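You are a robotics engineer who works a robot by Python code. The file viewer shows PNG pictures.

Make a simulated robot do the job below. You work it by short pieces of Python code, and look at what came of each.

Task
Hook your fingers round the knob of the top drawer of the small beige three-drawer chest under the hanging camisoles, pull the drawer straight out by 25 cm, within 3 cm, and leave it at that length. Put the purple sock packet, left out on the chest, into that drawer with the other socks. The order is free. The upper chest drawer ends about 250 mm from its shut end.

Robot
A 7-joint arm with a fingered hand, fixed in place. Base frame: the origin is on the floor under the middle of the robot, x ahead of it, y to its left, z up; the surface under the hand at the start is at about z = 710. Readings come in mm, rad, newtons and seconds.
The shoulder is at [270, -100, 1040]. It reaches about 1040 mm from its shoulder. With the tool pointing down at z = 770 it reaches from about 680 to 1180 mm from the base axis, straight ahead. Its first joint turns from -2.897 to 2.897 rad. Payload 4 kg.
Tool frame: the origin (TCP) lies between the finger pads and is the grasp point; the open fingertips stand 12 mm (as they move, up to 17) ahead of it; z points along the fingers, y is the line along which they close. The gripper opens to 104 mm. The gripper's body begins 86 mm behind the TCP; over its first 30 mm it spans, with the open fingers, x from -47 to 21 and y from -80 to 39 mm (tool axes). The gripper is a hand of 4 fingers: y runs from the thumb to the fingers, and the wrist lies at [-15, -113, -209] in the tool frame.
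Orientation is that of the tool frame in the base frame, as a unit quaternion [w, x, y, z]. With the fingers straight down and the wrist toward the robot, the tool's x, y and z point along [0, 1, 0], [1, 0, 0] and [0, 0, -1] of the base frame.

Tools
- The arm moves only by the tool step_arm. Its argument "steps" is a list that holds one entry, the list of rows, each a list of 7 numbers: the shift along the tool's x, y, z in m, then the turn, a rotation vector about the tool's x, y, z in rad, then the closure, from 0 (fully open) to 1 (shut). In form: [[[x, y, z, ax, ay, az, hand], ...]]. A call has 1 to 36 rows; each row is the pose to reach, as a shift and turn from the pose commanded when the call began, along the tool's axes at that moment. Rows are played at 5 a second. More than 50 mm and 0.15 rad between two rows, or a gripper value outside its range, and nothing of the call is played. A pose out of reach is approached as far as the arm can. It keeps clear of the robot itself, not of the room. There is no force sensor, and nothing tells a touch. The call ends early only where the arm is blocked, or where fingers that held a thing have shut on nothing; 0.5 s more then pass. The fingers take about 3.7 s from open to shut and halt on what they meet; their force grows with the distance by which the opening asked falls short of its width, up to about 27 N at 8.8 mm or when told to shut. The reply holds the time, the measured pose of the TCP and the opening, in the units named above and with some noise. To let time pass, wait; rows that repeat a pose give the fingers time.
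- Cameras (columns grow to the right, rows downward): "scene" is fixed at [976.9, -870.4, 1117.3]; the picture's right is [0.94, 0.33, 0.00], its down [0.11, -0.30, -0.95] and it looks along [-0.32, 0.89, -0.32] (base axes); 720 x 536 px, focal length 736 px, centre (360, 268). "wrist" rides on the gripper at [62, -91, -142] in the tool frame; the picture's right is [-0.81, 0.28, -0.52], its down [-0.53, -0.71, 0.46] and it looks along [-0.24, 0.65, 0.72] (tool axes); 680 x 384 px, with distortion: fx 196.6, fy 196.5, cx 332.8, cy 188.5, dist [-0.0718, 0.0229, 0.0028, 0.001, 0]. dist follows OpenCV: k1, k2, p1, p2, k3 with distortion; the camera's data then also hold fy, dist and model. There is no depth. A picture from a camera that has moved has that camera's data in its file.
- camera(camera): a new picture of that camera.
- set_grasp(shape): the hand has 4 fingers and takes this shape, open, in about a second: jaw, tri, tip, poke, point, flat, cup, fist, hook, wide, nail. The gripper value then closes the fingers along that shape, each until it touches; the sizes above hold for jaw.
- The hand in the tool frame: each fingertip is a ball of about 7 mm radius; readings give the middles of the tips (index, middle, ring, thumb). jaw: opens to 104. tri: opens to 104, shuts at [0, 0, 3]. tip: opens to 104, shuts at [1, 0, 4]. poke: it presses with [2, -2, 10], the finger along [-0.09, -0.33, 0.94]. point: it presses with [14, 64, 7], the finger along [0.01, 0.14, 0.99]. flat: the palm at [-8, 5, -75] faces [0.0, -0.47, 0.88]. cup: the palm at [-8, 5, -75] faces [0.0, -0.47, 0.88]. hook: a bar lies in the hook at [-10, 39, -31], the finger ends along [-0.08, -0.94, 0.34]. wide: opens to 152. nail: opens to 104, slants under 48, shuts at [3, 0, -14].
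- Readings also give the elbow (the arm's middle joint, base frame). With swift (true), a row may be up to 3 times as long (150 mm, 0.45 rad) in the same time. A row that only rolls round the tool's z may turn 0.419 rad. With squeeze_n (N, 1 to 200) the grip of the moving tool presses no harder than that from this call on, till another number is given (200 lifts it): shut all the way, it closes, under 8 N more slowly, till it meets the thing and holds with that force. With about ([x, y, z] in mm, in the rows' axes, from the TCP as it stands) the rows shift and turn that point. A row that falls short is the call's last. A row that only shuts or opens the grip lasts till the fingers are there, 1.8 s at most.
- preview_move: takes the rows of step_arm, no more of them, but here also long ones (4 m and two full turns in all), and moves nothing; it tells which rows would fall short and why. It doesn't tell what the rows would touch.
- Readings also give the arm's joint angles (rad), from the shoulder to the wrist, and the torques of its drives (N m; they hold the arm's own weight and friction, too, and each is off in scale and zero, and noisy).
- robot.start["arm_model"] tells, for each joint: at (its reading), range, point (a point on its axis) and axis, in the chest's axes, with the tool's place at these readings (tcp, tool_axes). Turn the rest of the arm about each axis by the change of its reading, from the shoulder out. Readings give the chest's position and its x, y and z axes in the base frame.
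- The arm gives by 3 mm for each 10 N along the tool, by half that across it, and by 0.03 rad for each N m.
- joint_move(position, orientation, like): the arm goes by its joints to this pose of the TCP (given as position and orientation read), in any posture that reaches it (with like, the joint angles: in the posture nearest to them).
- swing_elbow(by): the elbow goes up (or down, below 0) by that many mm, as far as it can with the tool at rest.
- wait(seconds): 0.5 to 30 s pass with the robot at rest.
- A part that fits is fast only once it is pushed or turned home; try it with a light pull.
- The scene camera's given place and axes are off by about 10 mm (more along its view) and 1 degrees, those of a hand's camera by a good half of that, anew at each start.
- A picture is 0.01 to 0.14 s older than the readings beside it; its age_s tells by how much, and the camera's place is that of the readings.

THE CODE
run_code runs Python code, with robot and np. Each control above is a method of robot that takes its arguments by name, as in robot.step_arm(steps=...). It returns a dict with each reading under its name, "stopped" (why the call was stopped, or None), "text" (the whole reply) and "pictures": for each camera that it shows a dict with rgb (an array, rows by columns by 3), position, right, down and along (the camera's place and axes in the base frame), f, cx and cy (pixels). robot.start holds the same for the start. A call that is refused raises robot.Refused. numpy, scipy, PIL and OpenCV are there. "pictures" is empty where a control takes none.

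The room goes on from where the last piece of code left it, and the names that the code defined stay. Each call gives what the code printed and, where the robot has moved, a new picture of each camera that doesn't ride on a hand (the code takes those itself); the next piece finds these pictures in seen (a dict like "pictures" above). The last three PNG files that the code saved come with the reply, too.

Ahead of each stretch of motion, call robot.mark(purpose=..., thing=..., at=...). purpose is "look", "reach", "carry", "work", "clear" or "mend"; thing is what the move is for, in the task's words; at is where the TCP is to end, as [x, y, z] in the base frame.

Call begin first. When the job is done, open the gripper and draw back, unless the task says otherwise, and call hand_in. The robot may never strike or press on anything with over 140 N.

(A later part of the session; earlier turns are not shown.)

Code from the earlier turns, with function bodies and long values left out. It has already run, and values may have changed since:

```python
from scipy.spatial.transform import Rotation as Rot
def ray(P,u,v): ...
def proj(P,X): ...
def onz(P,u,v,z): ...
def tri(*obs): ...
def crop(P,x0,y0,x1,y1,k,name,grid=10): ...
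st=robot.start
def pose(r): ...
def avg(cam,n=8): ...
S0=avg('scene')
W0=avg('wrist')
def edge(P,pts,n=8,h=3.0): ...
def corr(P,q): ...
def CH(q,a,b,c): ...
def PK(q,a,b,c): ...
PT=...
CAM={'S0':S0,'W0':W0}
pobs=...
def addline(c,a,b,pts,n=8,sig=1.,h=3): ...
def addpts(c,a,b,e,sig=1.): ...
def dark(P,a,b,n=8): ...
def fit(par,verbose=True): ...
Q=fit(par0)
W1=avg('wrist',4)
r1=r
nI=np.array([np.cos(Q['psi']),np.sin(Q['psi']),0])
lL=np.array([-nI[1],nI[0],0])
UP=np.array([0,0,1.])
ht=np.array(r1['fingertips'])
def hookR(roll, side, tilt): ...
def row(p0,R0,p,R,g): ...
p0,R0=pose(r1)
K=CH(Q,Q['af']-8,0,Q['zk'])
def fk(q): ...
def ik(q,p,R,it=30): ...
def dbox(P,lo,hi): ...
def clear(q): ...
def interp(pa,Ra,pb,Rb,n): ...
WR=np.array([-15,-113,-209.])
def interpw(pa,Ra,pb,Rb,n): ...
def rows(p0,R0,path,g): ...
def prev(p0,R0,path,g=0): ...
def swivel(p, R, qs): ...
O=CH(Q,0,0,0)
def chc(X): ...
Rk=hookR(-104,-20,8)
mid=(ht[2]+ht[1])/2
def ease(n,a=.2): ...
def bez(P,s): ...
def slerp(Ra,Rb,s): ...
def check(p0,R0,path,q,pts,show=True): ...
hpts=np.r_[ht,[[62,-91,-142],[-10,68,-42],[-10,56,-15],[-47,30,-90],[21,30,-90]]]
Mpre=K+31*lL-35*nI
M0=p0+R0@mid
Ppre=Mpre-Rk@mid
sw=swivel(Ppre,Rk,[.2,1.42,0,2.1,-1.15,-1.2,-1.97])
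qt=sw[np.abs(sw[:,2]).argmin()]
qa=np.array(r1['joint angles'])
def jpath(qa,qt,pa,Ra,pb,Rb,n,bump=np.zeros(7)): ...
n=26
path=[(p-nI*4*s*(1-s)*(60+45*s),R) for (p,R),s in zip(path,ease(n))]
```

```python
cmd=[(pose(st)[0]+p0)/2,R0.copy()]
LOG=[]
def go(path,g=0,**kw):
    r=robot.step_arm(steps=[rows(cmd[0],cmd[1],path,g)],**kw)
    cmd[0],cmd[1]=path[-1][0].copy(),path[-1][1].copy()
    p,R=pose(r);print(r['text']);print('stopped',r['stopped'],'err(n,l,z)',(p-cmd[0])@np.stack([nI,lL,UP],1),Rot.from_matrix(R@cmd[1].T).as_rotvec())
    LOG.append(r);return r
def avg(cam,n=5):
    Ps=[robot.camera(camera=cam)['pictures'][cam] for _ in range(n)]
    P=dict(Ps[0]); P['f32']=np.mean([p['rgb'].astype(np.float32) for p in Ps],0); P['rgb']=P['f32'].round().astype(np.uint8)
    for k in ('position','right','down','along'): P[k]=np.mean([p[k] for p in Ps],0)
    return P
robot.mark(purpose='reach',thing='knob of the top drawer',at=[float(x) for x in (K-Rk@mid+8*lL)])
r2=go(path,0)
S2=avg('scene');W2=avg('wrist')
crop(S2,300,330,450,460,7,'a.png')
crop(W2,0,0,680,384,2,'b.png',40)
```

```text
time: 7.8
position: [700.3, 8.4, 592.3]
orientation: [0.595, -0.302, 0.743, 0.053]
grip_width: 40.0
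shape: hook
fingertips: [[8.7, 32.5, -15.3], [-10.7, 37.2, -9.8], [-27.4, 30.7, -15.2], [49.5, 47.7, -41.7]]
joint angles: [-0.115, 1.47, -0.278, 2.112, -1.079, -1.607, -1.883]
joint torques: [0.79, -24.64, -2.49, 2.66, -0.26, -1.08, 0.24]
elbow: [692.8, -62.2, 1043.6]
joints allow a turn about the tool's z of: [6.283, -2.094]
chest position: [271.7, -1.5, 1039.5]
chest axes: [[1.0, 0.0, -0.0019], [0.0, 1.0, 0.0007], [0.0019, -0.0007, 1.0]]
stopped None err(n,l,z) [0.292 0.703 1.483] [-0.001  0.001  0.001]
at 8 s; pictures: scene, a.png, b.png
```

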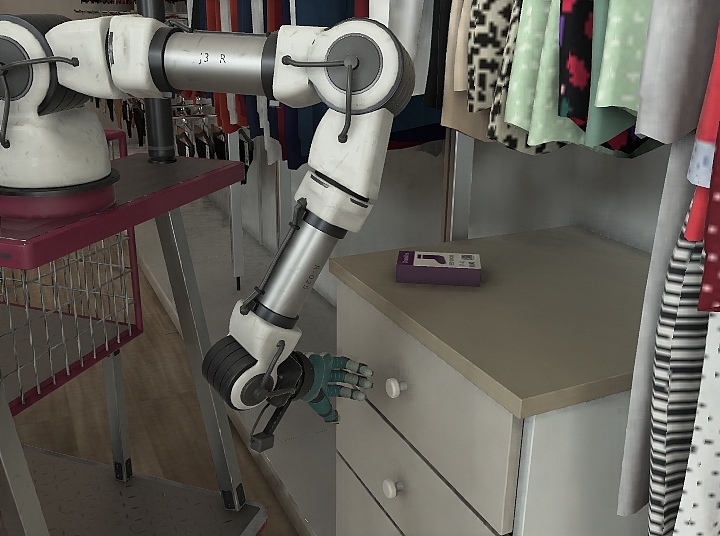

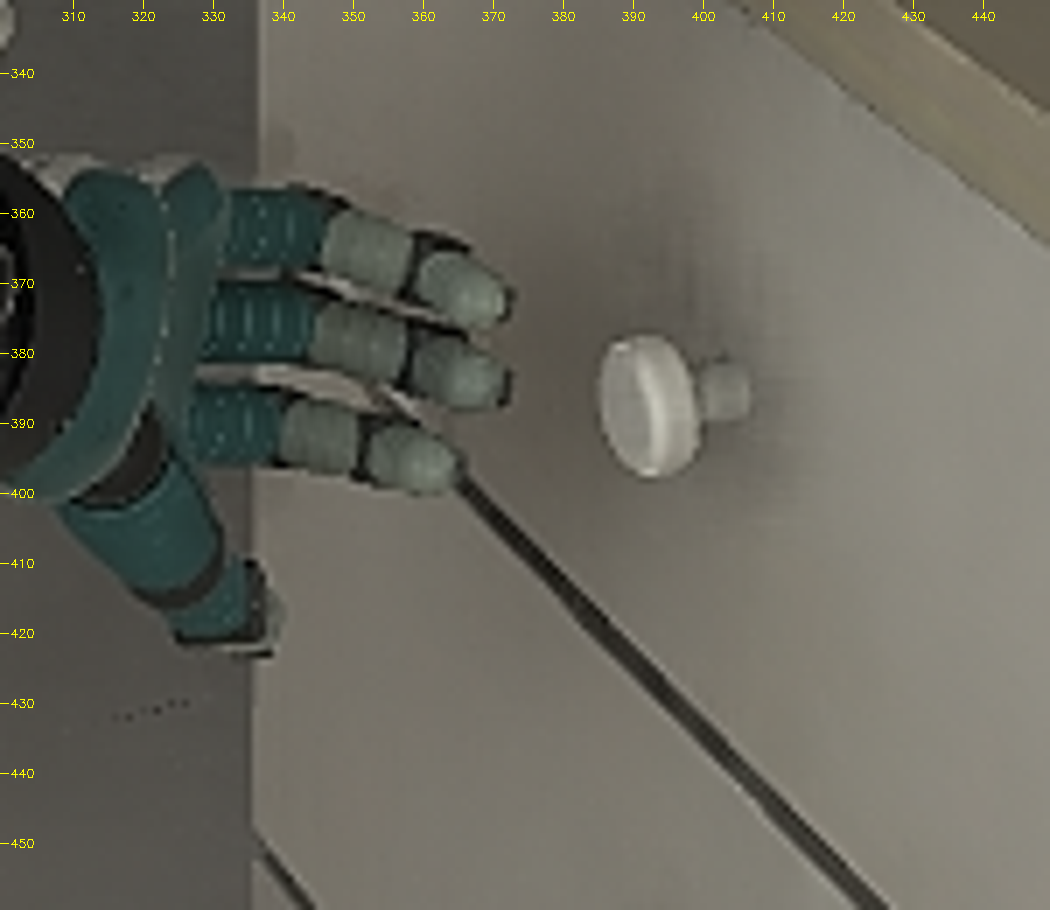

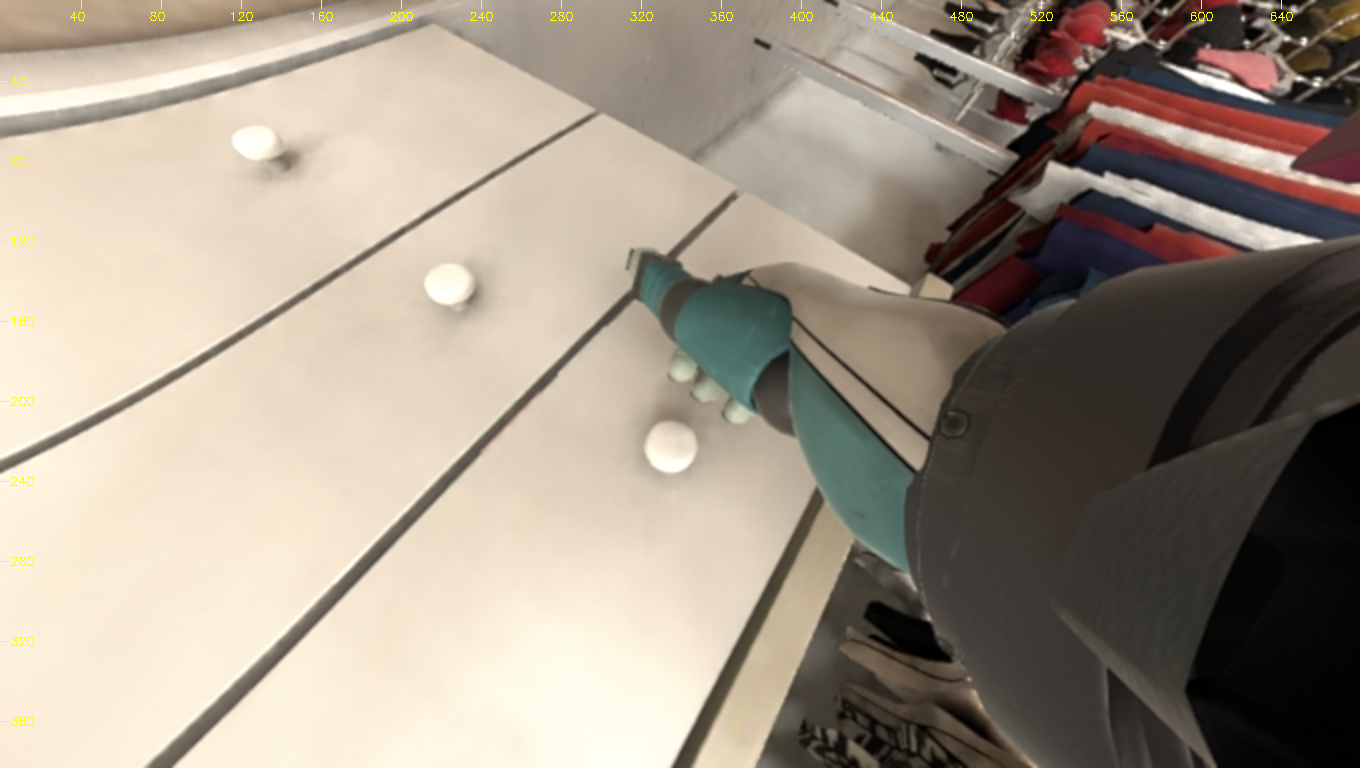

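```python
def tipsw(r):
    p,R=pose(r);return p+np.array(r['fingertips'])@R.T
t2=tipsw(r2)
for P in (S2,W2):
    C=corr(P,Q);print(proj(C,t2),proj(C,np.array([PT[k](Q) for k in ('k0','k1','k2','kb1','kb2','dL1','dL2')])))
crop(W2,305,160,405,250,11,'a.png')
crop(W2,100,40,260,170,7,'b.png')
crop(S2,345,355,415,405,16,'c.png',5)
```

```text
[[360.792 399.655]
 [366.923 386.693]
 [367.228 375.594]
 [334.515 420.983]] [[389.464 388.667]
 [386.521 488.331]
 [383.861 578.43 ]
 [400.597 484.3  ]
 [397.289 573.832]
 [335.977 367.126]
 [335.775 449.628]]
[[339.509 183.311]
 [352.792 192.986]
 [367.53  204.185]
 [323.339 131.67 ]] [[338.751 225.862]
 [225.955 142.826]
 [144.06   82.28 ]
 [231.929 154.658]
 [155.388  96.992]
 [373.519  97.154]
 [301.255  57.269]]
at 8 s; pictures: a.png, b.png, c.png
```

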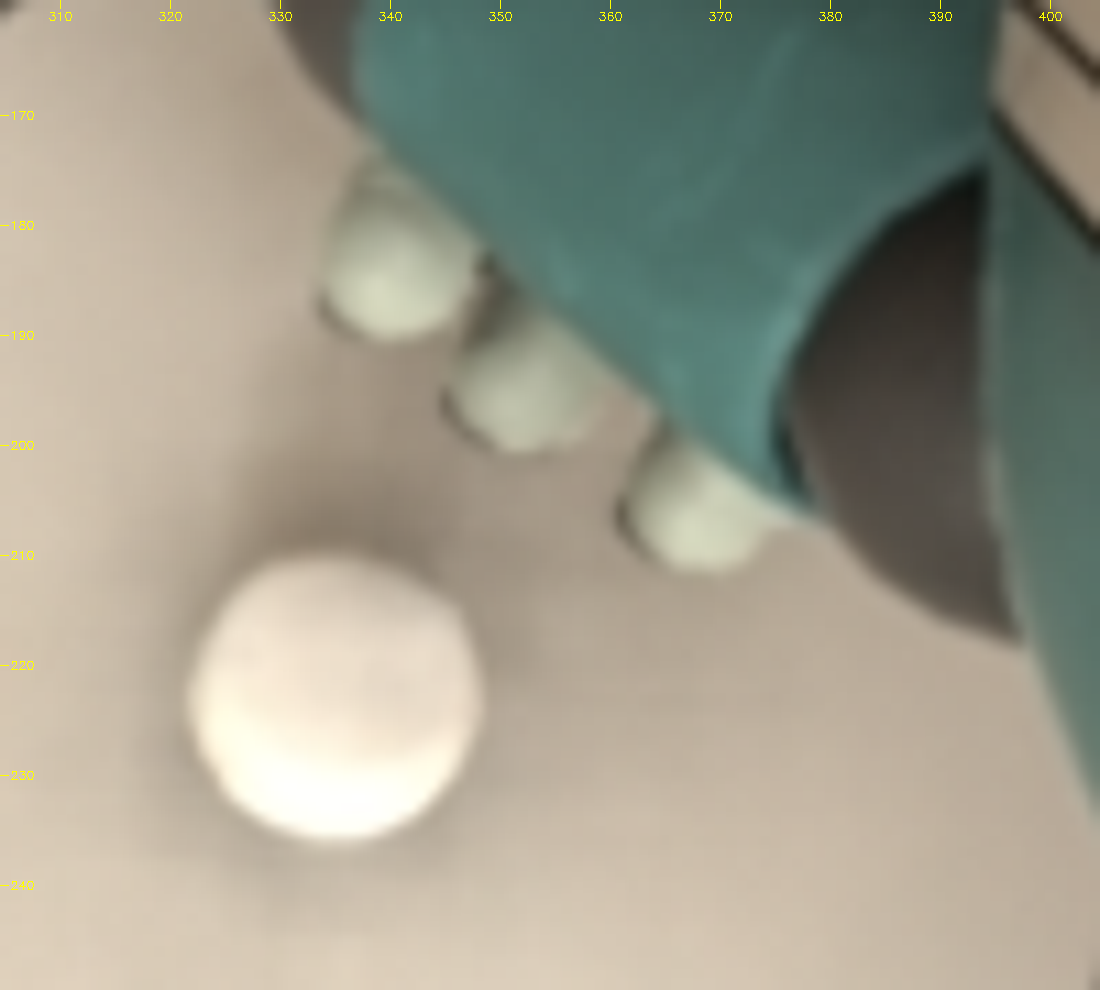

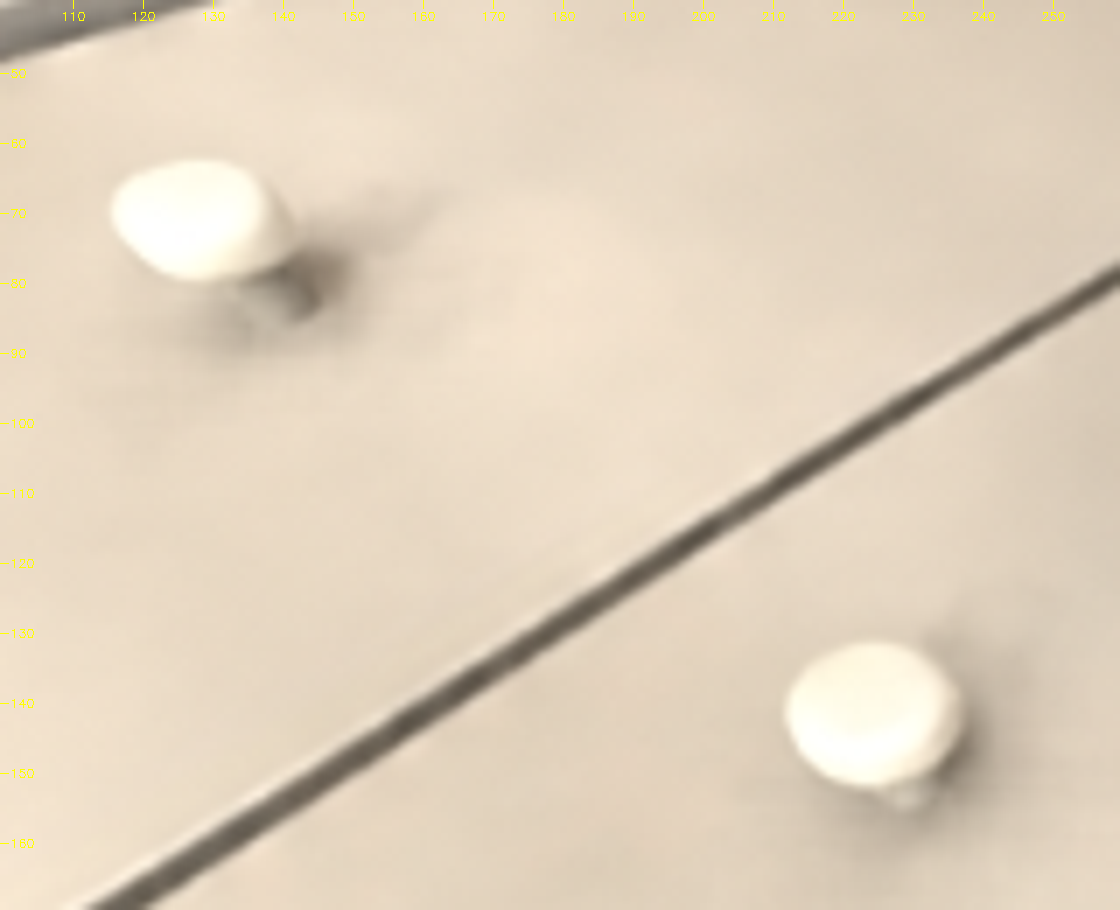

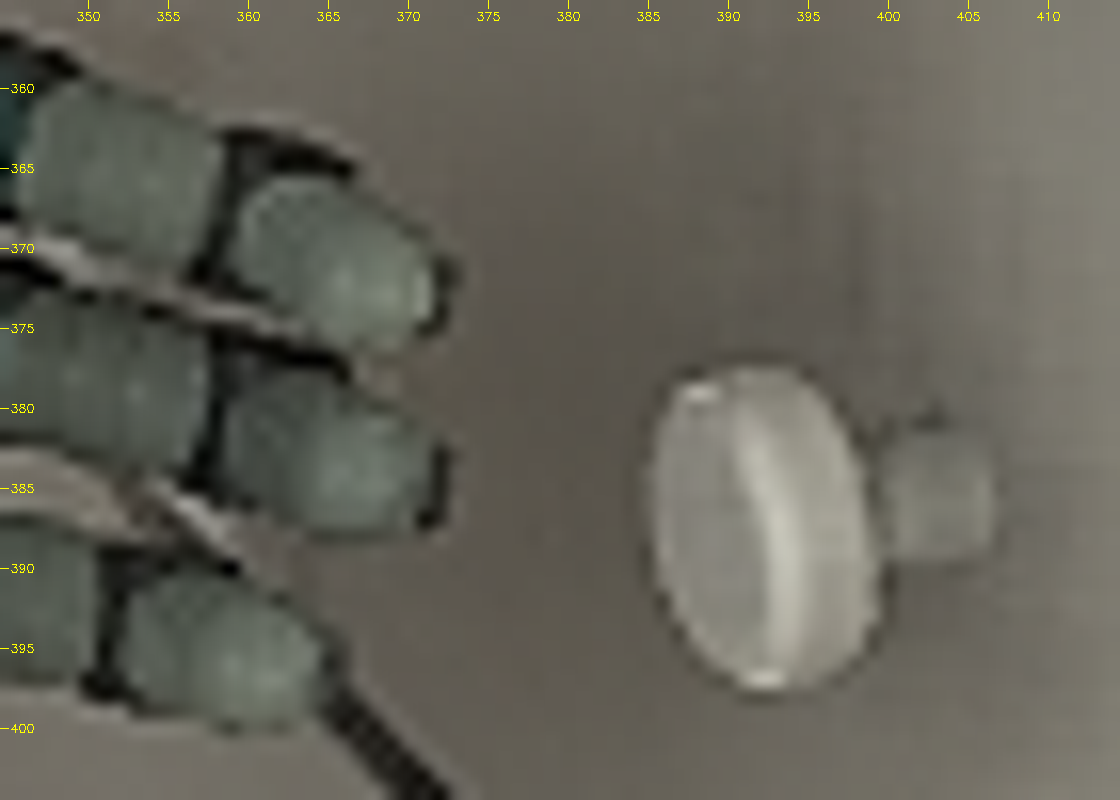

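```python
Q['pitch2']=200;Q['g1']=-197;Q['g2']=-365
PT['k2']=lambda q:CH(q,q['af']-q['Lk'],0,q['zk']-q['pitch']-q['pitch2'])
PT['kb2']=lambda q:CH(q,q['af'],0,q['zk']-q['pitch']-q['pitch2'])
for i in range(3): PT['kc%d'%i]=lambda q,i=i:PT['k%d'%i](q)*.86+.14*PT['kb%d'%i](q)
for i in (1,2):
    PT['dL%d'%i]=lambda q,i=i:CH(q,q['af'],q['wf'],q['g%d'%i]);PT['dR%d'%i]=lambda q,i=i:CH(q,q['af'],-q['wf'],q['g%d'%i])
CAM['S2']=S2;CAM['W2']=W2;CAM['W1']=W1
pobs+=[('S2',t2[0],(360.2,395.6),.7),('S2',t2[1],(366.6,383.3),.7),('S2',t2[2],(367.2,371.7),.7),
('W2',t2[0],(340.5,183.6),.7),('W2',t2[1],(352.2,193.7),.7),('W2',t2[2],(367.8,204.7),.7),
('W2','kc0',(335,223),.5),('W2','kc1',(224.3,141.5),.7),('W2','kc2',(128.3,71),1.),('W1','cFR',(338.5,231.5),.8),('S2','kc0',(391.8,387.5),.5)]
addpts('W2','dL1','dR1',dark(W2,(90,372),(200,263),4)+dark(W2,(200,263),(315,147),4)+dark(W2,(340,124),(366,99),2),1.)
addpts('W2','dL2','dR2',dark(W2,(5,231),(150,147),4)+dark(W2,(150,147),(295,59),4),1.)
addline('W2','dL0','dL1',[(225,16),(292,53)],n=3);addline('W2','dL0','dL1',[(378,100),(448,139)],n=3)
Q=fit(Q)
print(PT['k0'](Q),PT['kb0'](Q))
nI=np.array([np.cos(Q['psi']),np.sin(Q['psi']),0]);lL=np.array([-nI[1],nI[0],0]);O=CH(Q,0,0,0);B=np.stack([nI,lL,UP],1)
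print((t2-PT['kb0'](Q))@B)
```

```text
S0 FL [-0.1 -0.2]
W0 FL [-0.2  0.3]
S0 FR [0.  0.3]
W0 FR [-0.1 -1.4]
S0 BR [ 0.1 -0.2]
W0 BR [-0.2  0.2]
S0 BL [0.4 0.1]
W0 BL [0.1 0.6]
S0 FRb [-0.2  0.7]
S0 BRb [0.  0.3]
S0 cFL [ 0.3 -0.5]
S0 cFR [ 0. -0.]
S0 cFRb [-0.4  0.8]
S0 cBL [ 0.2 -0.8]
W0 cBL [-0.6 -0.2]
S0 k0 [ 0.2 -0.1]
S0 kb0 [ 0.2 -0.1]
S0 k1 [-0.2  0.1]
W0 k0 [-0.6  0. ]
W0 kb0 [0.4 0.1]
W0 kb1 [ 1.  -0.2]
W0 kb2 [ 1.2 -0. ]
S0 tip [-0.4 -0.8]
W0 tip [ 2.2 -2.2]
S0 tip [-0.6 -0.1]
W0 tip [0.2 0.9]
W0 tip [-0.1  1. ]
S2 tip [0.5 0.5]
S2 tip [ 0.2 -0. ]
S2 tip [-0.1  0.6]
W2 tip [-0.6  0.3]
W2 tip [ 1.  -0.3]
W2 tip [ 0.2 -0.1]
W2 kc0 [ 0. -0.]
W2 kc1 [-0.1  0.1]
W2 kc2 [-0.2  0.1]
W1 cFR [ 0.6 -0.2]
S2 kc0 [-0.2  0.1]
S0 cFL-cFR [0.1 0.2 0.1 0.1 0.2 0.1 0.  0. ]
S0 cFL-cBL [ 0.   0.1 -0.1 -0.3  0.   0.  -0.1  0.1]
S0 cFR-cBR [-0.4 -0.3 -0.3 -0.4 -0.6  1.   0.7  0.8]
S0 cFRb-cBRb [ 0.1 -0.   0.1  0.2  0.7  0.5  0.1  0.2]
S0 cBL-cBR [-0.1 -0.   0.   0.1 -0.2 -0.1 -0.2 -0.2]
S0 dL0-dL1 [-0.2 -0.3 -0.  -0.  -0.  -1.8 -0.2 -0.3]
W0 cFL-cFR [ 1.1  0.  -0.2 -0.1 -0.2 -0.1  0.1  0.1 -0.1 -0.4 -0.2 -0.3 -0.4 -0.1
  1.6]
W0 cFR-cBR [ 0.   0.1 -0.   0.2 -0. ]
W0 cFL-cBL [-0.1 -0.1 -0.2 -0.2  0.2 -0.2]
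W0 cBL-cBR [-0.2 -0.3]
S0 dL1-dR1 [ 0.1  0.2  0.1  0.1 -0.   0.   0.1 -0. ]
S0 dL2-dR2 [ 0.1 -0.   0.1  0.   0.   0.1 -0.1  0.1]
S0 dR0-dR1 [ 0.1 -0.1]
W2 dL1-dR1 [-1.  -0.6 -0.7 -0.6 -0.8  0.9  0.6  0.6  0.5  0.6]
W2 dL2-dR2 [-0.2 -0.2 -0.2 -0.2  0.   0.1  0.1  0.2]
W2 dL0-dL1 [0.2 0.3 0.3]
W2 dL0-dL1 [0.2 0.4 0.4]
{'ox': (724.419, 0.492), 'oy': (48.473, 0.864), 'oz': (709.875, 0.601), 'psi': (0.786, 0.004), 'Wd': (530.204, 2.022), 'D': (533.672, 2.091), 'T': (24.509, 0.683), 'af': (4.523, 0.691), 'wf': (245.556, 1.49), 'zk': (-114.105, 0.595), 'Lk': (24.711, 0.768), 'pitch': (171.764, 1.275), 'px': (732.152, 0.704), 'py': (210.448, 0.956), 'pyaw': (0.235, 0.006), 'pL': (130.03, 0.712), 'pW': (70.059, 0.842), 'pH': (30.478, 0.709), 's0': (-2.464, 3.286), 's1': (5.837, 2.03), 's2': (-1.647, 2.507), 's3': (-0.012, 0.002), 's4': (0.007, 0.003), 's5': (-0.013, 0.002), 'w0': (5.876, 0.791), 'w1': (2.634, 0.728), 'w2': (-5.644, 1.374), 'w3': (-0.004, 0.003), 'w4': (-0.001, 0.003), 'w5': (-0.004, 0.002), 'out': (250.0, 100.0), 'pitch2': (209.044, 2.869), 'g1': (-201.469, 0.826), 'g2': (-369.943, 1.484)}
[710.157  34.185 595.77 ] [727.615  51.674 595.77 ]
[[-60.001  21.971 -16.177]
 [-47.185  28.536  -1.299]
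 [-47.644  27.293  17.37 ]
 [-95.135  35.995 -50.259]]
at 8 s; pictures: none, as the robot has not moved
```

```python
KB=PT['kb0'](Q)
m2=((t2[1]+t2[2])/2-KB)@B
way=[(-42,28,6.3),(-31,27.7,3),(-19,27,.8),(-11.5,25,0),(-9,21,0),(-8.7,15.5,0),(-8.7,10.5,0),(-8.7,7.7,0)]
path=[(cmd[0]+B@(np.array(w)-m2),Rk) for w in way]
robot.mark(purpose='reach',thing='knob of the top drawer',at=[float(x) for x in path[-1][0]])
r3=go(path,0)
print((tipsw(r3)-KB)@B)
S3=avg('scene');W3=avg('wrist')
crop(S3,345,345,425,425,12,'a.png')
crop(W3,305,150,405,240,10,'b.png')
```

```text
time: 9.9
position: [740.2, 22.6, 585.2]
orientation: [0.594, -0.303, 0.743, 0.055]
grip_width: 40.0
shape: hook
fingertips: [[8.7, 32.5, -15.3], [-10.7, 37.2, -9.8], [-28.8, 31.8, -16.0], [49.5, 47.7, -41.7]]
joint angles: [-0.127, 1.456, -0.255, 2.012, -1.061, -1.538, -1.787]
joint torques: [2.61, -25.54, -3.69, 0.56, 0.73, -0.76, 0.32]
elbow: [693.7, -54.5, 1048.4]
joints allow a turn about the tool's z of: [6.283, -2.094]
chest position: [271.7, -1.4, 1039.5]
chest axes: [[1.0, 0.0001, -0.0018], [-0.0001, 1.0, 0.0006], [0.0018, -0.0006, 1.0]]
stopped None err(n,l,z) [-0.182  2.71   2.419] [0.    0.004 0.005]
[[-21.907   3.758 -23.179]
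 [ -9.103  10.334  -8.296]
 [ -9.547  10.573  11.578]
 [-57.131  17.732 -57.188]]
at 10 s; pictures: scene, a.png, b.png
```

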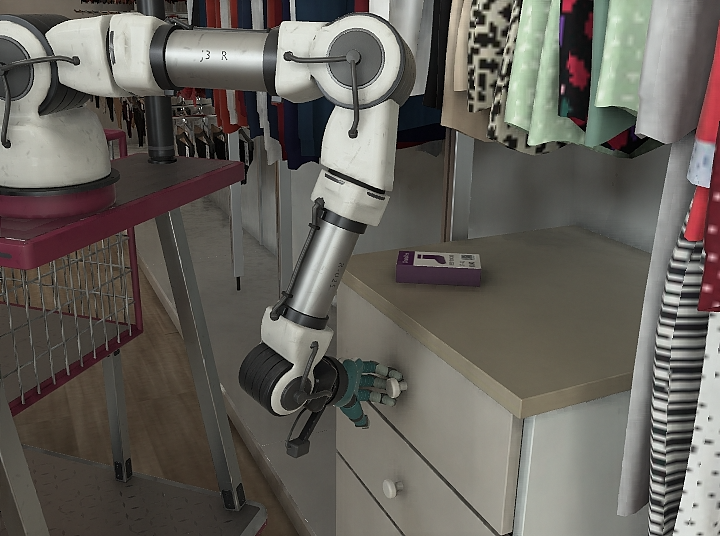

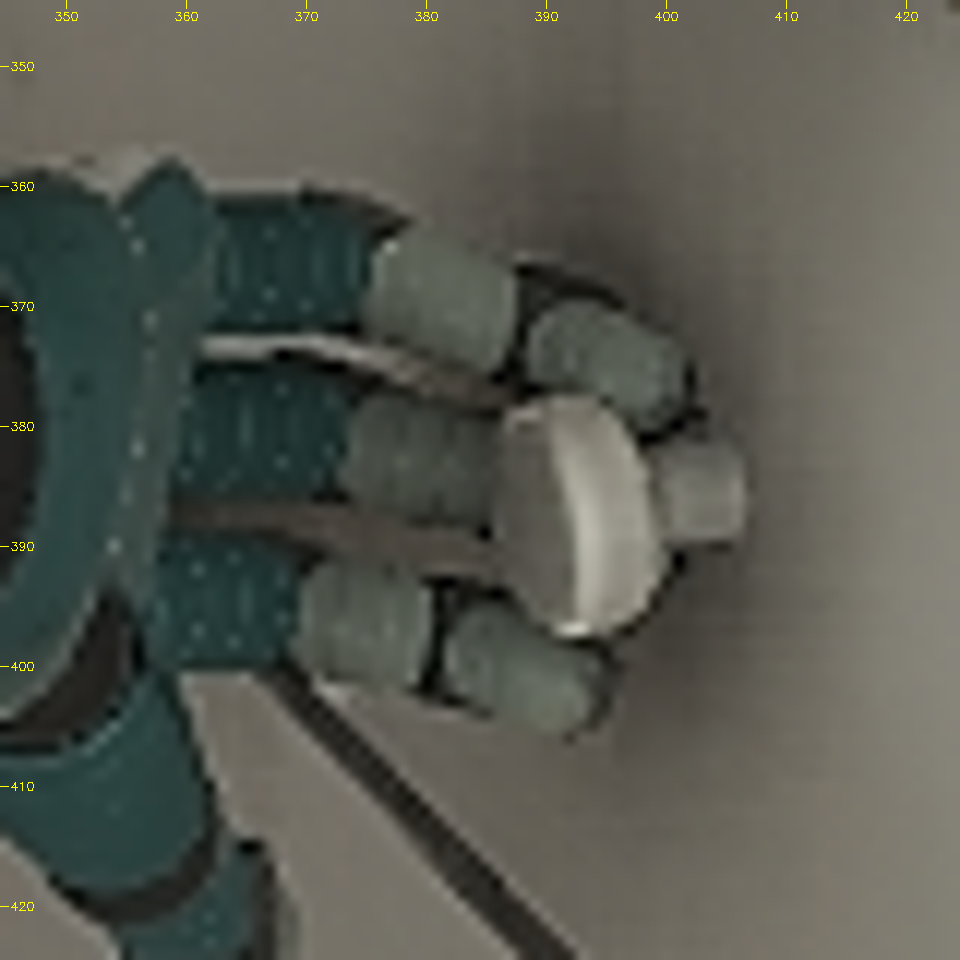

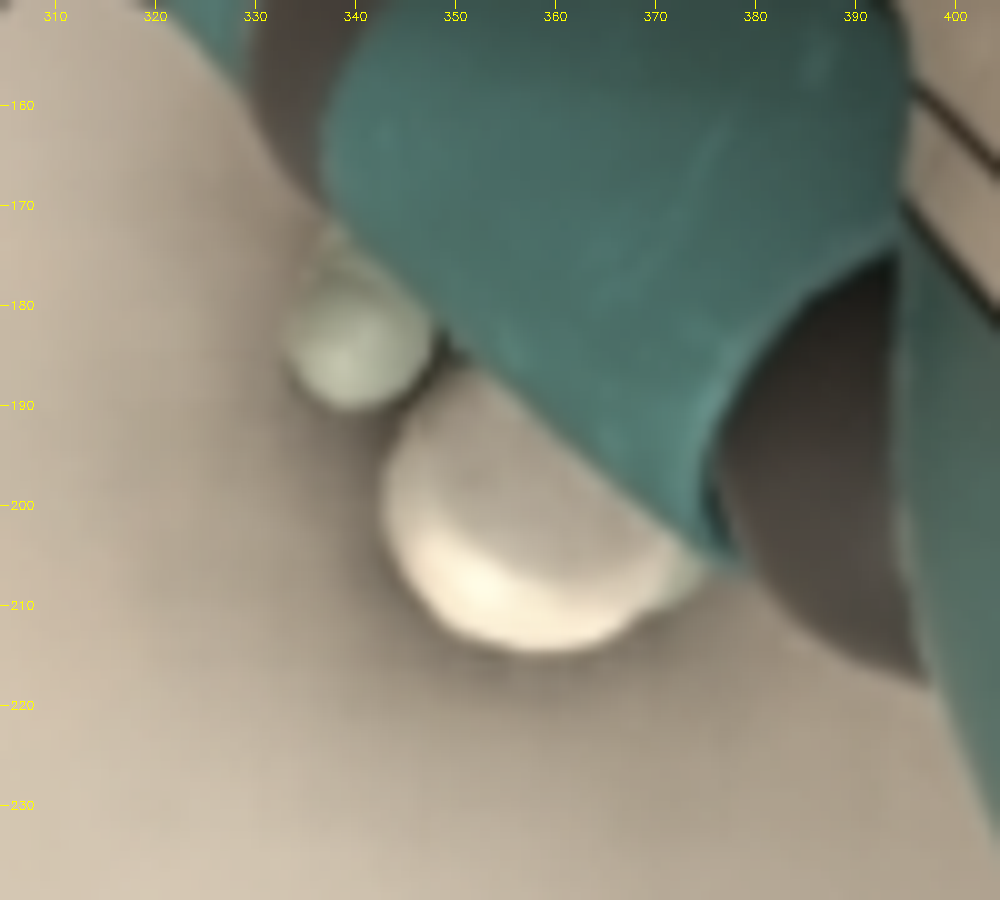

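```python
n=22
path=[(cmd[0]-nI*250*s-UP*1.2*min(1,(i+1)/2),Rk) for i,s in enumerate(ease(n,.3))]
print(prev(cmd[0],cmd[1],path))
robot.mark(purpose='work',thing='top drawer, pulled out by its knob',at=[float(x) for x in path[-1][0]])
r4=go(path,0)
print((tipsw(r4)-KB)@B)
S4=avg('scene');W4=avg('wrist')
crop(S4,100,230,560,536,3,'a.png',20)
crop(W4,0,0,680,384,2,'b.png',40)
```

```text
every row is in reach
time: 14.8
position: [563.6, -152.7, 585.8]
orientation: [0.595, -0.299, 0.744, 0.054]
grip_width: 40.0
shape: hook
fingertips: [[8.7, 32.5, -15.3], [-9.7, 36.9, -10.2], [-28.5, 30.9, -15.4], [49.5, 47.7, -41.7]]
joint angles: [0.326, 1.606, -0.445, 2.152, -1.508, -1.66, -2.196]
joint torques: [3.87, -23.49, -9.0, 1.44, 1.89, -0.02, 0.34]
elbow: [666.3, -249.9, 990.7]
joints allow a turn about the tool's z of: [6.283, -2.094]
chest position: [271.5, -1.7, 1039.6]
chest axes: [[1.0, 0.0, -0.0016], [0.0, 1.0, 0.0009], [0.0016, -0.0009, 1.0]]
stopped None err(n,l,z) [0.988 3.85  4.219] [ 0.004  0.003 -0.003]
[[-270.438    5.007  -22.531]
 [-258.407   11.096   -8.315]
 [-257.883   10.567   12.079]
 [-305.449   19.336  -56.612]]
at 15 s; pictures: scene, a.png, b.png
```

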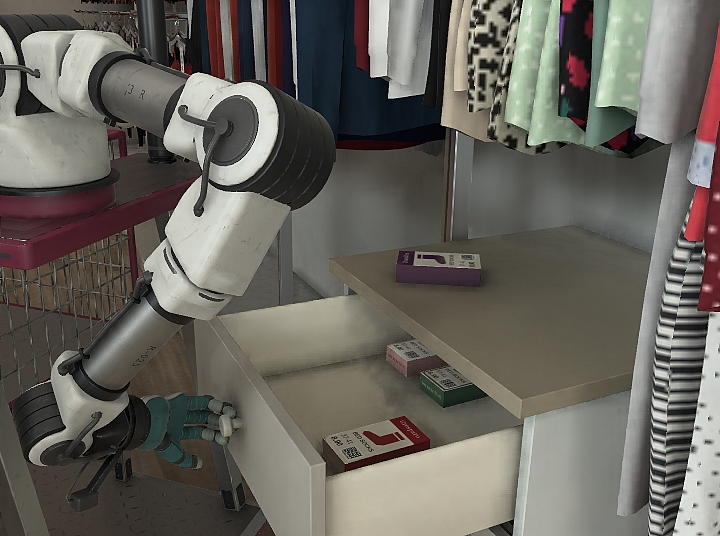

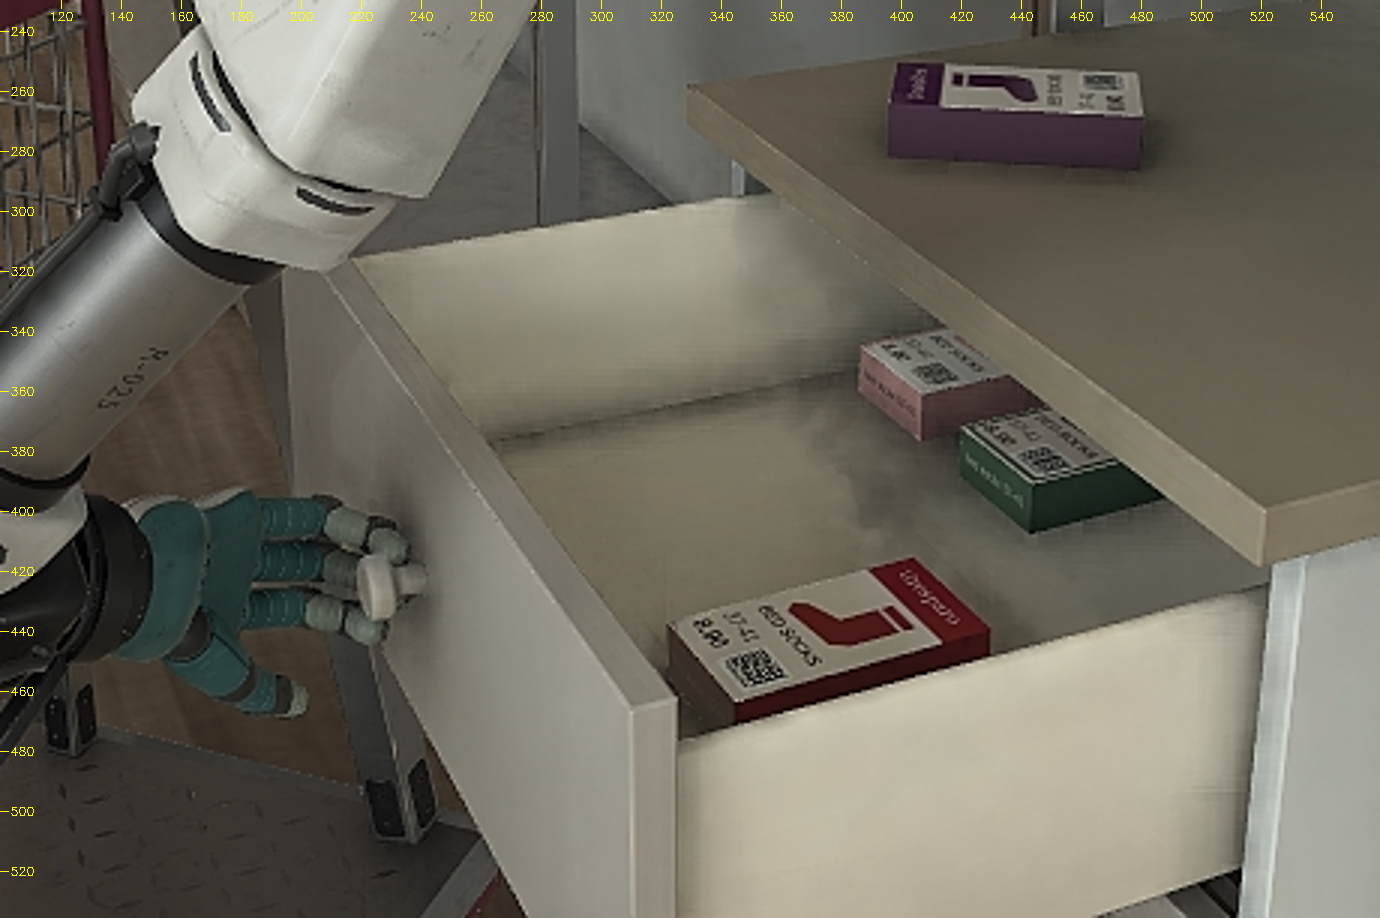

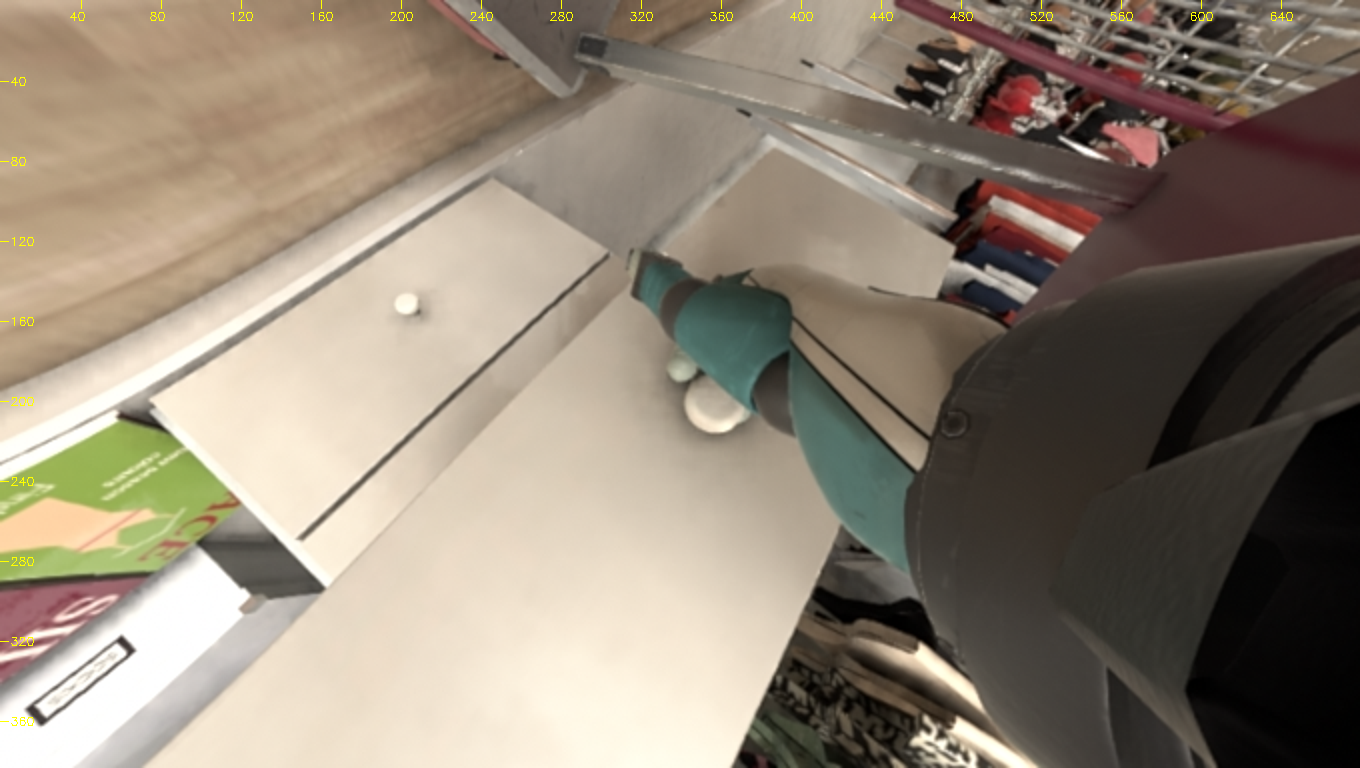

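```python
Sc=corr(S4,Q)
def onplane(P,u,v,X,n):
    o,d=ray(P,u,v);return o+d*((X-o)@n)/(d@n)
print('knob',(onplane(Sc,225.3,425.5,KB,lL)-PT['kc0'](Q))@B)
print('front corner',chc(onplane(Sc,310.5,465,PT['dR0'](Q),lL)),chc(onplane(Sc,325,462,PT['dR0'](Q),lL)))
for off in (10,16,22):
    print('floor L',off,[chc(onplane(Sc,*p,PT['dL0'](Q)-off*lL,lL)).round() for p in [(264,377),(384,353),(230,313)]])
for zf in (-175,-180,-185,-190):
    z=Q['oz']+zf
    print(zf,'red',[chc(onz(Sc,*p,z+30))[:2].round() for p in [(322.5,438),(404,415.5),(430,439.5),(345,463.5)]],'pink',[chc(onz(Sc,*p,z+30))[:2].round() for p in [(386.5,345),(407,361)]],'green',[chc(onz(Sc,*p,z+30))[:2].round() for p in [(420,372),(444,390)]])
W0c=corr(W0,Q);S0c=corr(S0,Q)
for z in (950,975):
    print(z,[chc(onz(W0c,*p,z)).round() for p in [(115,154),(175,152),(197,164),(260,141),(272,147),(308,165)]])
PC=PK(Q,0,0,0);print(PC,chc(PC))
crop(S0,400,0,720,200,4,'a.png',20)
```

```text
knob [-246.454   -0.      -0.789]
front corner [-242.064 -245.556  -28.237] [-226.341 -245.556  -29.155]
floor L 10 [array([-133.,  236., -186.]), array([  95.,  236., -186.]), array([-186.,  236.,  -60.])]
floor L 16 [array([-134.,  230., -182.]), array([  92.,  230., -183.]), array([-187.,  230.,  -57.])]
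floor L 22 [array([-136.,  224., -179.]), array([  89.,  224., -180.]), array([-189.,  224.,  -55.])]
-175 red [array([-141.,  -36.]), array([-12., -30.]), array([-10., -99.]), array([-138., -102.])] pink [array([ 74., 187.]), array([ 76., 119.])] green [array([76., 76.]), array([80., 10.])]
-180 red [array([-138.,  -29.]), array([ -8., -23.]), array([ -6., -93.]), array([-134.,  -96.])] pink [array([ 79., 196.]), array([ 81., 128.])] green [array([81., 85.]), array([85., 18.])]
-185 red [array([-134.,  -22.]), array([ -3., -16.]), array([ -1., -86.]), array([-131.,  -89.])] pink [array([ 84., 206.]), array([ 86., 136.])] green [array([86., 93.]), array([90., 25.])]
-190 red [array([-131.,  -14.]), array([ 1., -8.]), array([  3., -79.]), array([-128.,  -82.])] pink [array([ 89., 215.]), array([ 91., 145.])] green [array([ 91., 101.]), array([95., 33.])]
950 [array([102., 114., 240.]), array([102.,  72., 240.]), array([ 87.,  56., 240.]), array([117., -18., 240.]), array([107., -31., 240.]), array([ 77., -74., 240.])]
975 [array([ 84., 109., 265.]), array([ 84.,  73., 265.]), array([ 71.,  58., 265.]), array([ 97.,  -6., 265.]), array([ 89., -18., 265.]), array([ 62., -56., 265.])]
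[732.152 210.448 709.875] [120.099 108.959   0.   ]
at 15 s; pictures: a.png
```

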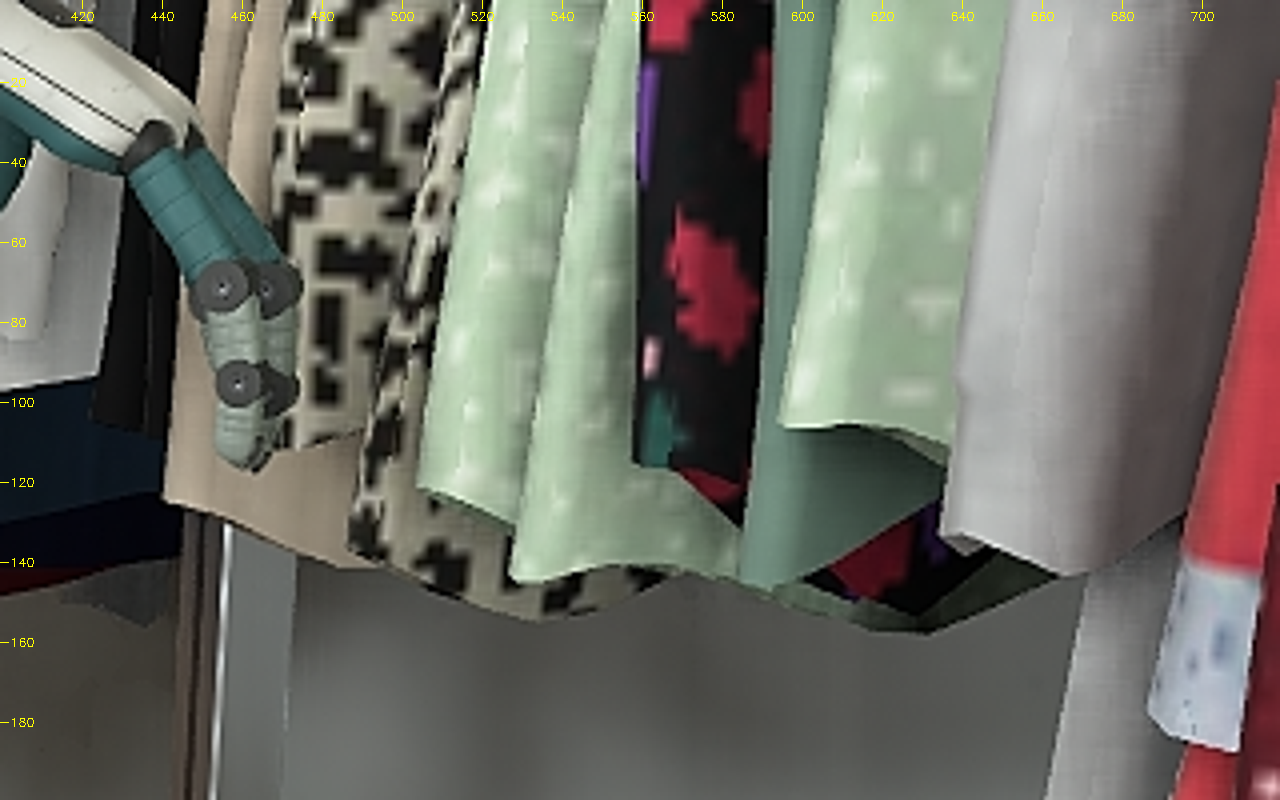

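```python
def graspR(yaw,tau):
    u=np.array([np.cos(yaw),np.sin(yaw),0]);y=np.array([-u[1],u[0],0]);t=np.radians(tau)
    z=np.sin(t)*u-np.cos(t)*UP;return np.stack([np.cross(y,z),y,z],1)
uP=np.array([np.cos(Q['pyaw']),np.sin(Q['pyaw']),0])
Rg=graspR(Q['pyaw'],22);Pg=PC-7*uP+22*UP;Ppg=Pg-55*uP+50*UP
axT=np.array([0,.6035,.7974])
body=[(*(WR+axT*d),r) for d,r in ((0,62),(45,45),(80,42),(110,40))]+[(62,-91,-142,24),(66,-103,-155,24),(45,-100,-165,16),(-28,0,-98,20),(3,0,-98,20),(-28,28,-82,16),(5,28,-82,16),(-12,-28,-108,32)]
hookS=np.array(body+[(*t,8) for t in r4['fingertips']]+[(-10,68,-42,10),(-30,60,-47,10),(10,62,-47,10),(-10,56,-15,9),(-29,49,-20,9),(9,50,-22,9),(42,20,-62,12),(30,-10,-80,16)])
jawS=np.array(body+[(*t,8) for t in st['fingertips']]+[(-10,66,-42,10),(-30,58,-47,10),(10,60,-47,10),(-10,66,-15,9),(0,-53,-20,9),(0,-42,-50,11),(0,-33,-75,16)])
OUT=246.5
boxes={'chest':((0,-265,-25),(533,265,0)),'front':((4.5-OUT,-246,-200),(20.5-OUT,246,-28)),'knob':((-20.3-OUT,-12,-126),(-12-OUT,12,-102)),
'sideL':((20-OUT,228,-195),(0,242,-55)),'sideR':((20-OUT,-242,-195),(0,-228,-55)),'cami':((72,-400,238),(500,400,900)),'red':((-138,-96,-183),(-2,-22,-153))}
def clearance(p,R,q,S):
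    ps=fk(q)[2];s=np.linspace(0,1,8)[:,None]
    C=np.r_[p+S[:,:3]@R.T,ps[5]+(ps[3]-ps[5])*s];r=np.r_[S[:,3],[55,55,45,42,50,58,65,85]]
    c=chc(C);d={k:(dbox(c,np.array(lo),np.array(hi))-r).min() for k,(lo,hi) in boxes.items()}
    d['cart']=(dbox(C,np.array([-300,-245,828]),np.array([372,245,862]))-r).min()
    d['base']=(dbox(C,np.array([270,-100,860]),np.array([270,-100,1060]))-90-r).min()
    return d
def check2(path,q,S,start=None):
    lp,lR=start or cmd
    for p,R in path:
        q,e=ik(q,p,R);d=clearance(p,R,q,S)
        print('%2.0f %.3f'%(np.linalg.norm(p-lp),Rot.from_matrix(lR.T@R).magnitude()),chc(p).round(),q.round(2),'e%.0f'%e,{k:round(v) for k,v in d.items() if v<60})
        lp,lR=p,R
    return q
print(np.degrees(Rot.from_matrix(Rk.T@Rg).magnitude()))
pa=cmd[0]
unh=[(pa+B@np.array(w),Rk) for w in [(1,4,1.5),(2,12,2.5),(1.5,21,3),(-4,28,8)]]
P1=unh[-1][0]
n=24;ss=ease(n+1,.2)[1:];ss=(ss-ease(n+1,.2)[0])/(1-ease(n+1,.2)[0])
def sm(x): x=np.clip(x,0,1);return x*x*(3-2*x)
trav=[(bez([P1,P1+B@np.array([-55,5,150]),P1+B@np.array([30,-40,270]),Ppg-110*uP+45*UP,Ppg],s),slerp(Rk,Rg,sm((s-.08)/.92))) for s in ss]
qq=check2(unh+trav,np.array(r4['joint angles']),hookS)
check2(interp(Ppg,Rg,Pg,Rg,3),qq,jawS,(Ppg,Rg))
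print(prev(cmd[0],cmd[1],unh+trav+interp(Ppg,Rg,Pg,Rg,3)))
```

```text
58.43721068875922
 4 0.000 [-256.  -28. -127.] [ 0.33  1.61 -0.44  2.14 -1.5  -1.66 -2.2 ] e0 {'front': 3, 'knob': -3}
 8 0.000 [-255.  -20. -126.] [ 0.32  1.62 -0.44  2.16 -1.5  -1.66 -2.22] e0 {'front': 2, 'knob': 1}
 9 0.000 [-255.  -11. -125.] [ 0.32  1.63 -0.43  2.18 -1.49 -1.65 -2.24] e0 {'front': 2, 'knob': 8}
10 0.000 [-261.   -4. -120.] [ 0.33  1.63 -0.44  2.2  -1.5  -1.66 -2.27] e0 {'front': 8, 'knob': 11}
13 0.000 [-265.   -4. -108.] [ 0.33  1.61 -0.45  2.23 -1.52 -1.67 -2.28] e0 {'front': 12, 'knob': 11}
20 0.000 [-271.   -4.  -88.] [ 0.33  1.57 -0.48  2.27 -1.55 -1.68 -2.29] e0 {'front': 17, 'knob': 14}
24 0.001 [-274.   -4.  -64.] [ 0.33  1.53 -0.51  2.32 -1.59 -1.69 -2.3 ] e0 {'front': 21, 'knob': 27, 'cart': 58}
25 0.013 [-276.   -4.  -40.] [ 0.31  1.48 -0.54  2.38 -1.62 -1.7  -2.29] e0 {'front': 22, 'knob': 48, 'cart': 42}
24 0.027 [-273.   -3.  -16.] [ 0.29  1.42 -0.57  2.43 -1.64 -1.7  -2.26] e0 {'front': 22, 'cart': 30}
23 0.039 [-268.   -1.    6.] [ 0.26  1.35 -0.6   2.49 -1.64 -1.69 -2.21] e0 {'front': 32, 'cart': 22}
22 0.049 [-259.    2.   26.] [ 0.21  1.29 -0.62  2.55 -1.63 -1.68 -2.14] e0 {'front': 42, 'cart': 16}
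22 0.058 [-247.    8.   44.] [ 0.16  1.22 -0.64  2.57 -1.61 -1.66 -2.06] e17 {'front': 55, 'cart': 14}
23 0.066 [-233.   15.   60.] [ 0.08  1.14 -0.65  2.57 -1.58 -1.64 -1.94] e43 {'front': 60, 'cart': 22}
24 0.071 [-216.   24.   73.] [-0.01  1.05 -0.66  2.57 -1.53 -1.6  -1.81] e67 {'cart': 39}
25 0.075 [-196.   35.   84.] [-0.11  0.95 -0.66  2.57 -1.46 -1.55 -1.65] e89 {}
26 0.078 [-175.   48.   93.] [-0.23  0.86 -0.66  2.57 -1.39 -1.48 -1.48] e106 {}
28 0.078 [-152.   62.  100.] [-0.34  0.76 -0.64  2.57 -1.31 -1.39 -1.3 ] e115 {}
29 0.077 [-128.   77.  104.] [-0.45  0.69 -0.6   2.57 -1.23 -1.3  -1.13] e113 {}
30 0.075 [-103.   92.  106.] [-0.54  0.64 -0.56  2.57 -1.16 -1.2  -0.97] e99 {}
30 0.071 [-77. 107. 106.] [-0.61  0.61 -0.52  2.57 -1.11 -1.12 -0.82] e73 {}
30 0.065 [-51. 121. 104.] [-0.67  0.6  -0.47  2.57 -1.08 -1.04 -0.68] e38 {}
29 0.057 [-26. 133. 101.] [-0.71  0.61 -0.43  2.56 -1.06 -0.97 -0.55] e0 {}
27 0.048 [ -1. 143.  96.] [-0.73  0.62 -0.4   2.5  -1.06 -0.91 -0.44] e0 {}
25 0.037 [ 22. 148.  89.] [-0.74  0.64 -0.37  2.43 -1.07 -0.87 -0.35] e0 {'cami': 58}
21 0.023 [ 42. 149.  83.] [-0.74  0.67 -0.35  2.37 -1.09 -0.84 -0.28] e0 {'cami': 47}
16 0.010 [ 56. 147.  77.] [-0.74  0.69 -0.34  2.32 -1.1  -0.83 -0.24] e0 {'cami': 40}
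10 0.003 [ 65. 143.  73.] [-0.73  0.71 -0.34  2.29 -1.12 -0.83 -0.22] e0 {'cami': 35}
 3 0.000 [ 67. 141.  72.] [-0.73  0.71 -0.34  2.28 -1.12 -0.83 -0.22] e0 {'cami': 34}
25 0.000 [ 83. 132.  55.] [-0.71  0.77 -0.33  2.22 -1.13 -0.84 -0.21] e0 {'chest': 42, 'cami': 29}
25 0.000 [ 99. 122.  39.] [-0.7   0.83 -0.33  2.16 -1.13 -0.84 -0.19] e0 {'chest': 25, 'cami': 25}
25 0.000 [114. 113.  22.] [-0.68  0.88 -0.32  2.1  -1.14 -0.84 -0.18] e0 {'chest': 9, 'cami': 12}
would fall short: row 12, 13, 14, 15, 16, 17, 18, 19, 20, 21, 22, 23, 24, 25, 26, 27, 28, 29, 30, 31 (row 12: joint 4 at its end (1 is at the shoulder); short by 19.0 mm and 0.052 rad; another posture of the arm reaches the last pose)
at 15 s; pictures: scene
```

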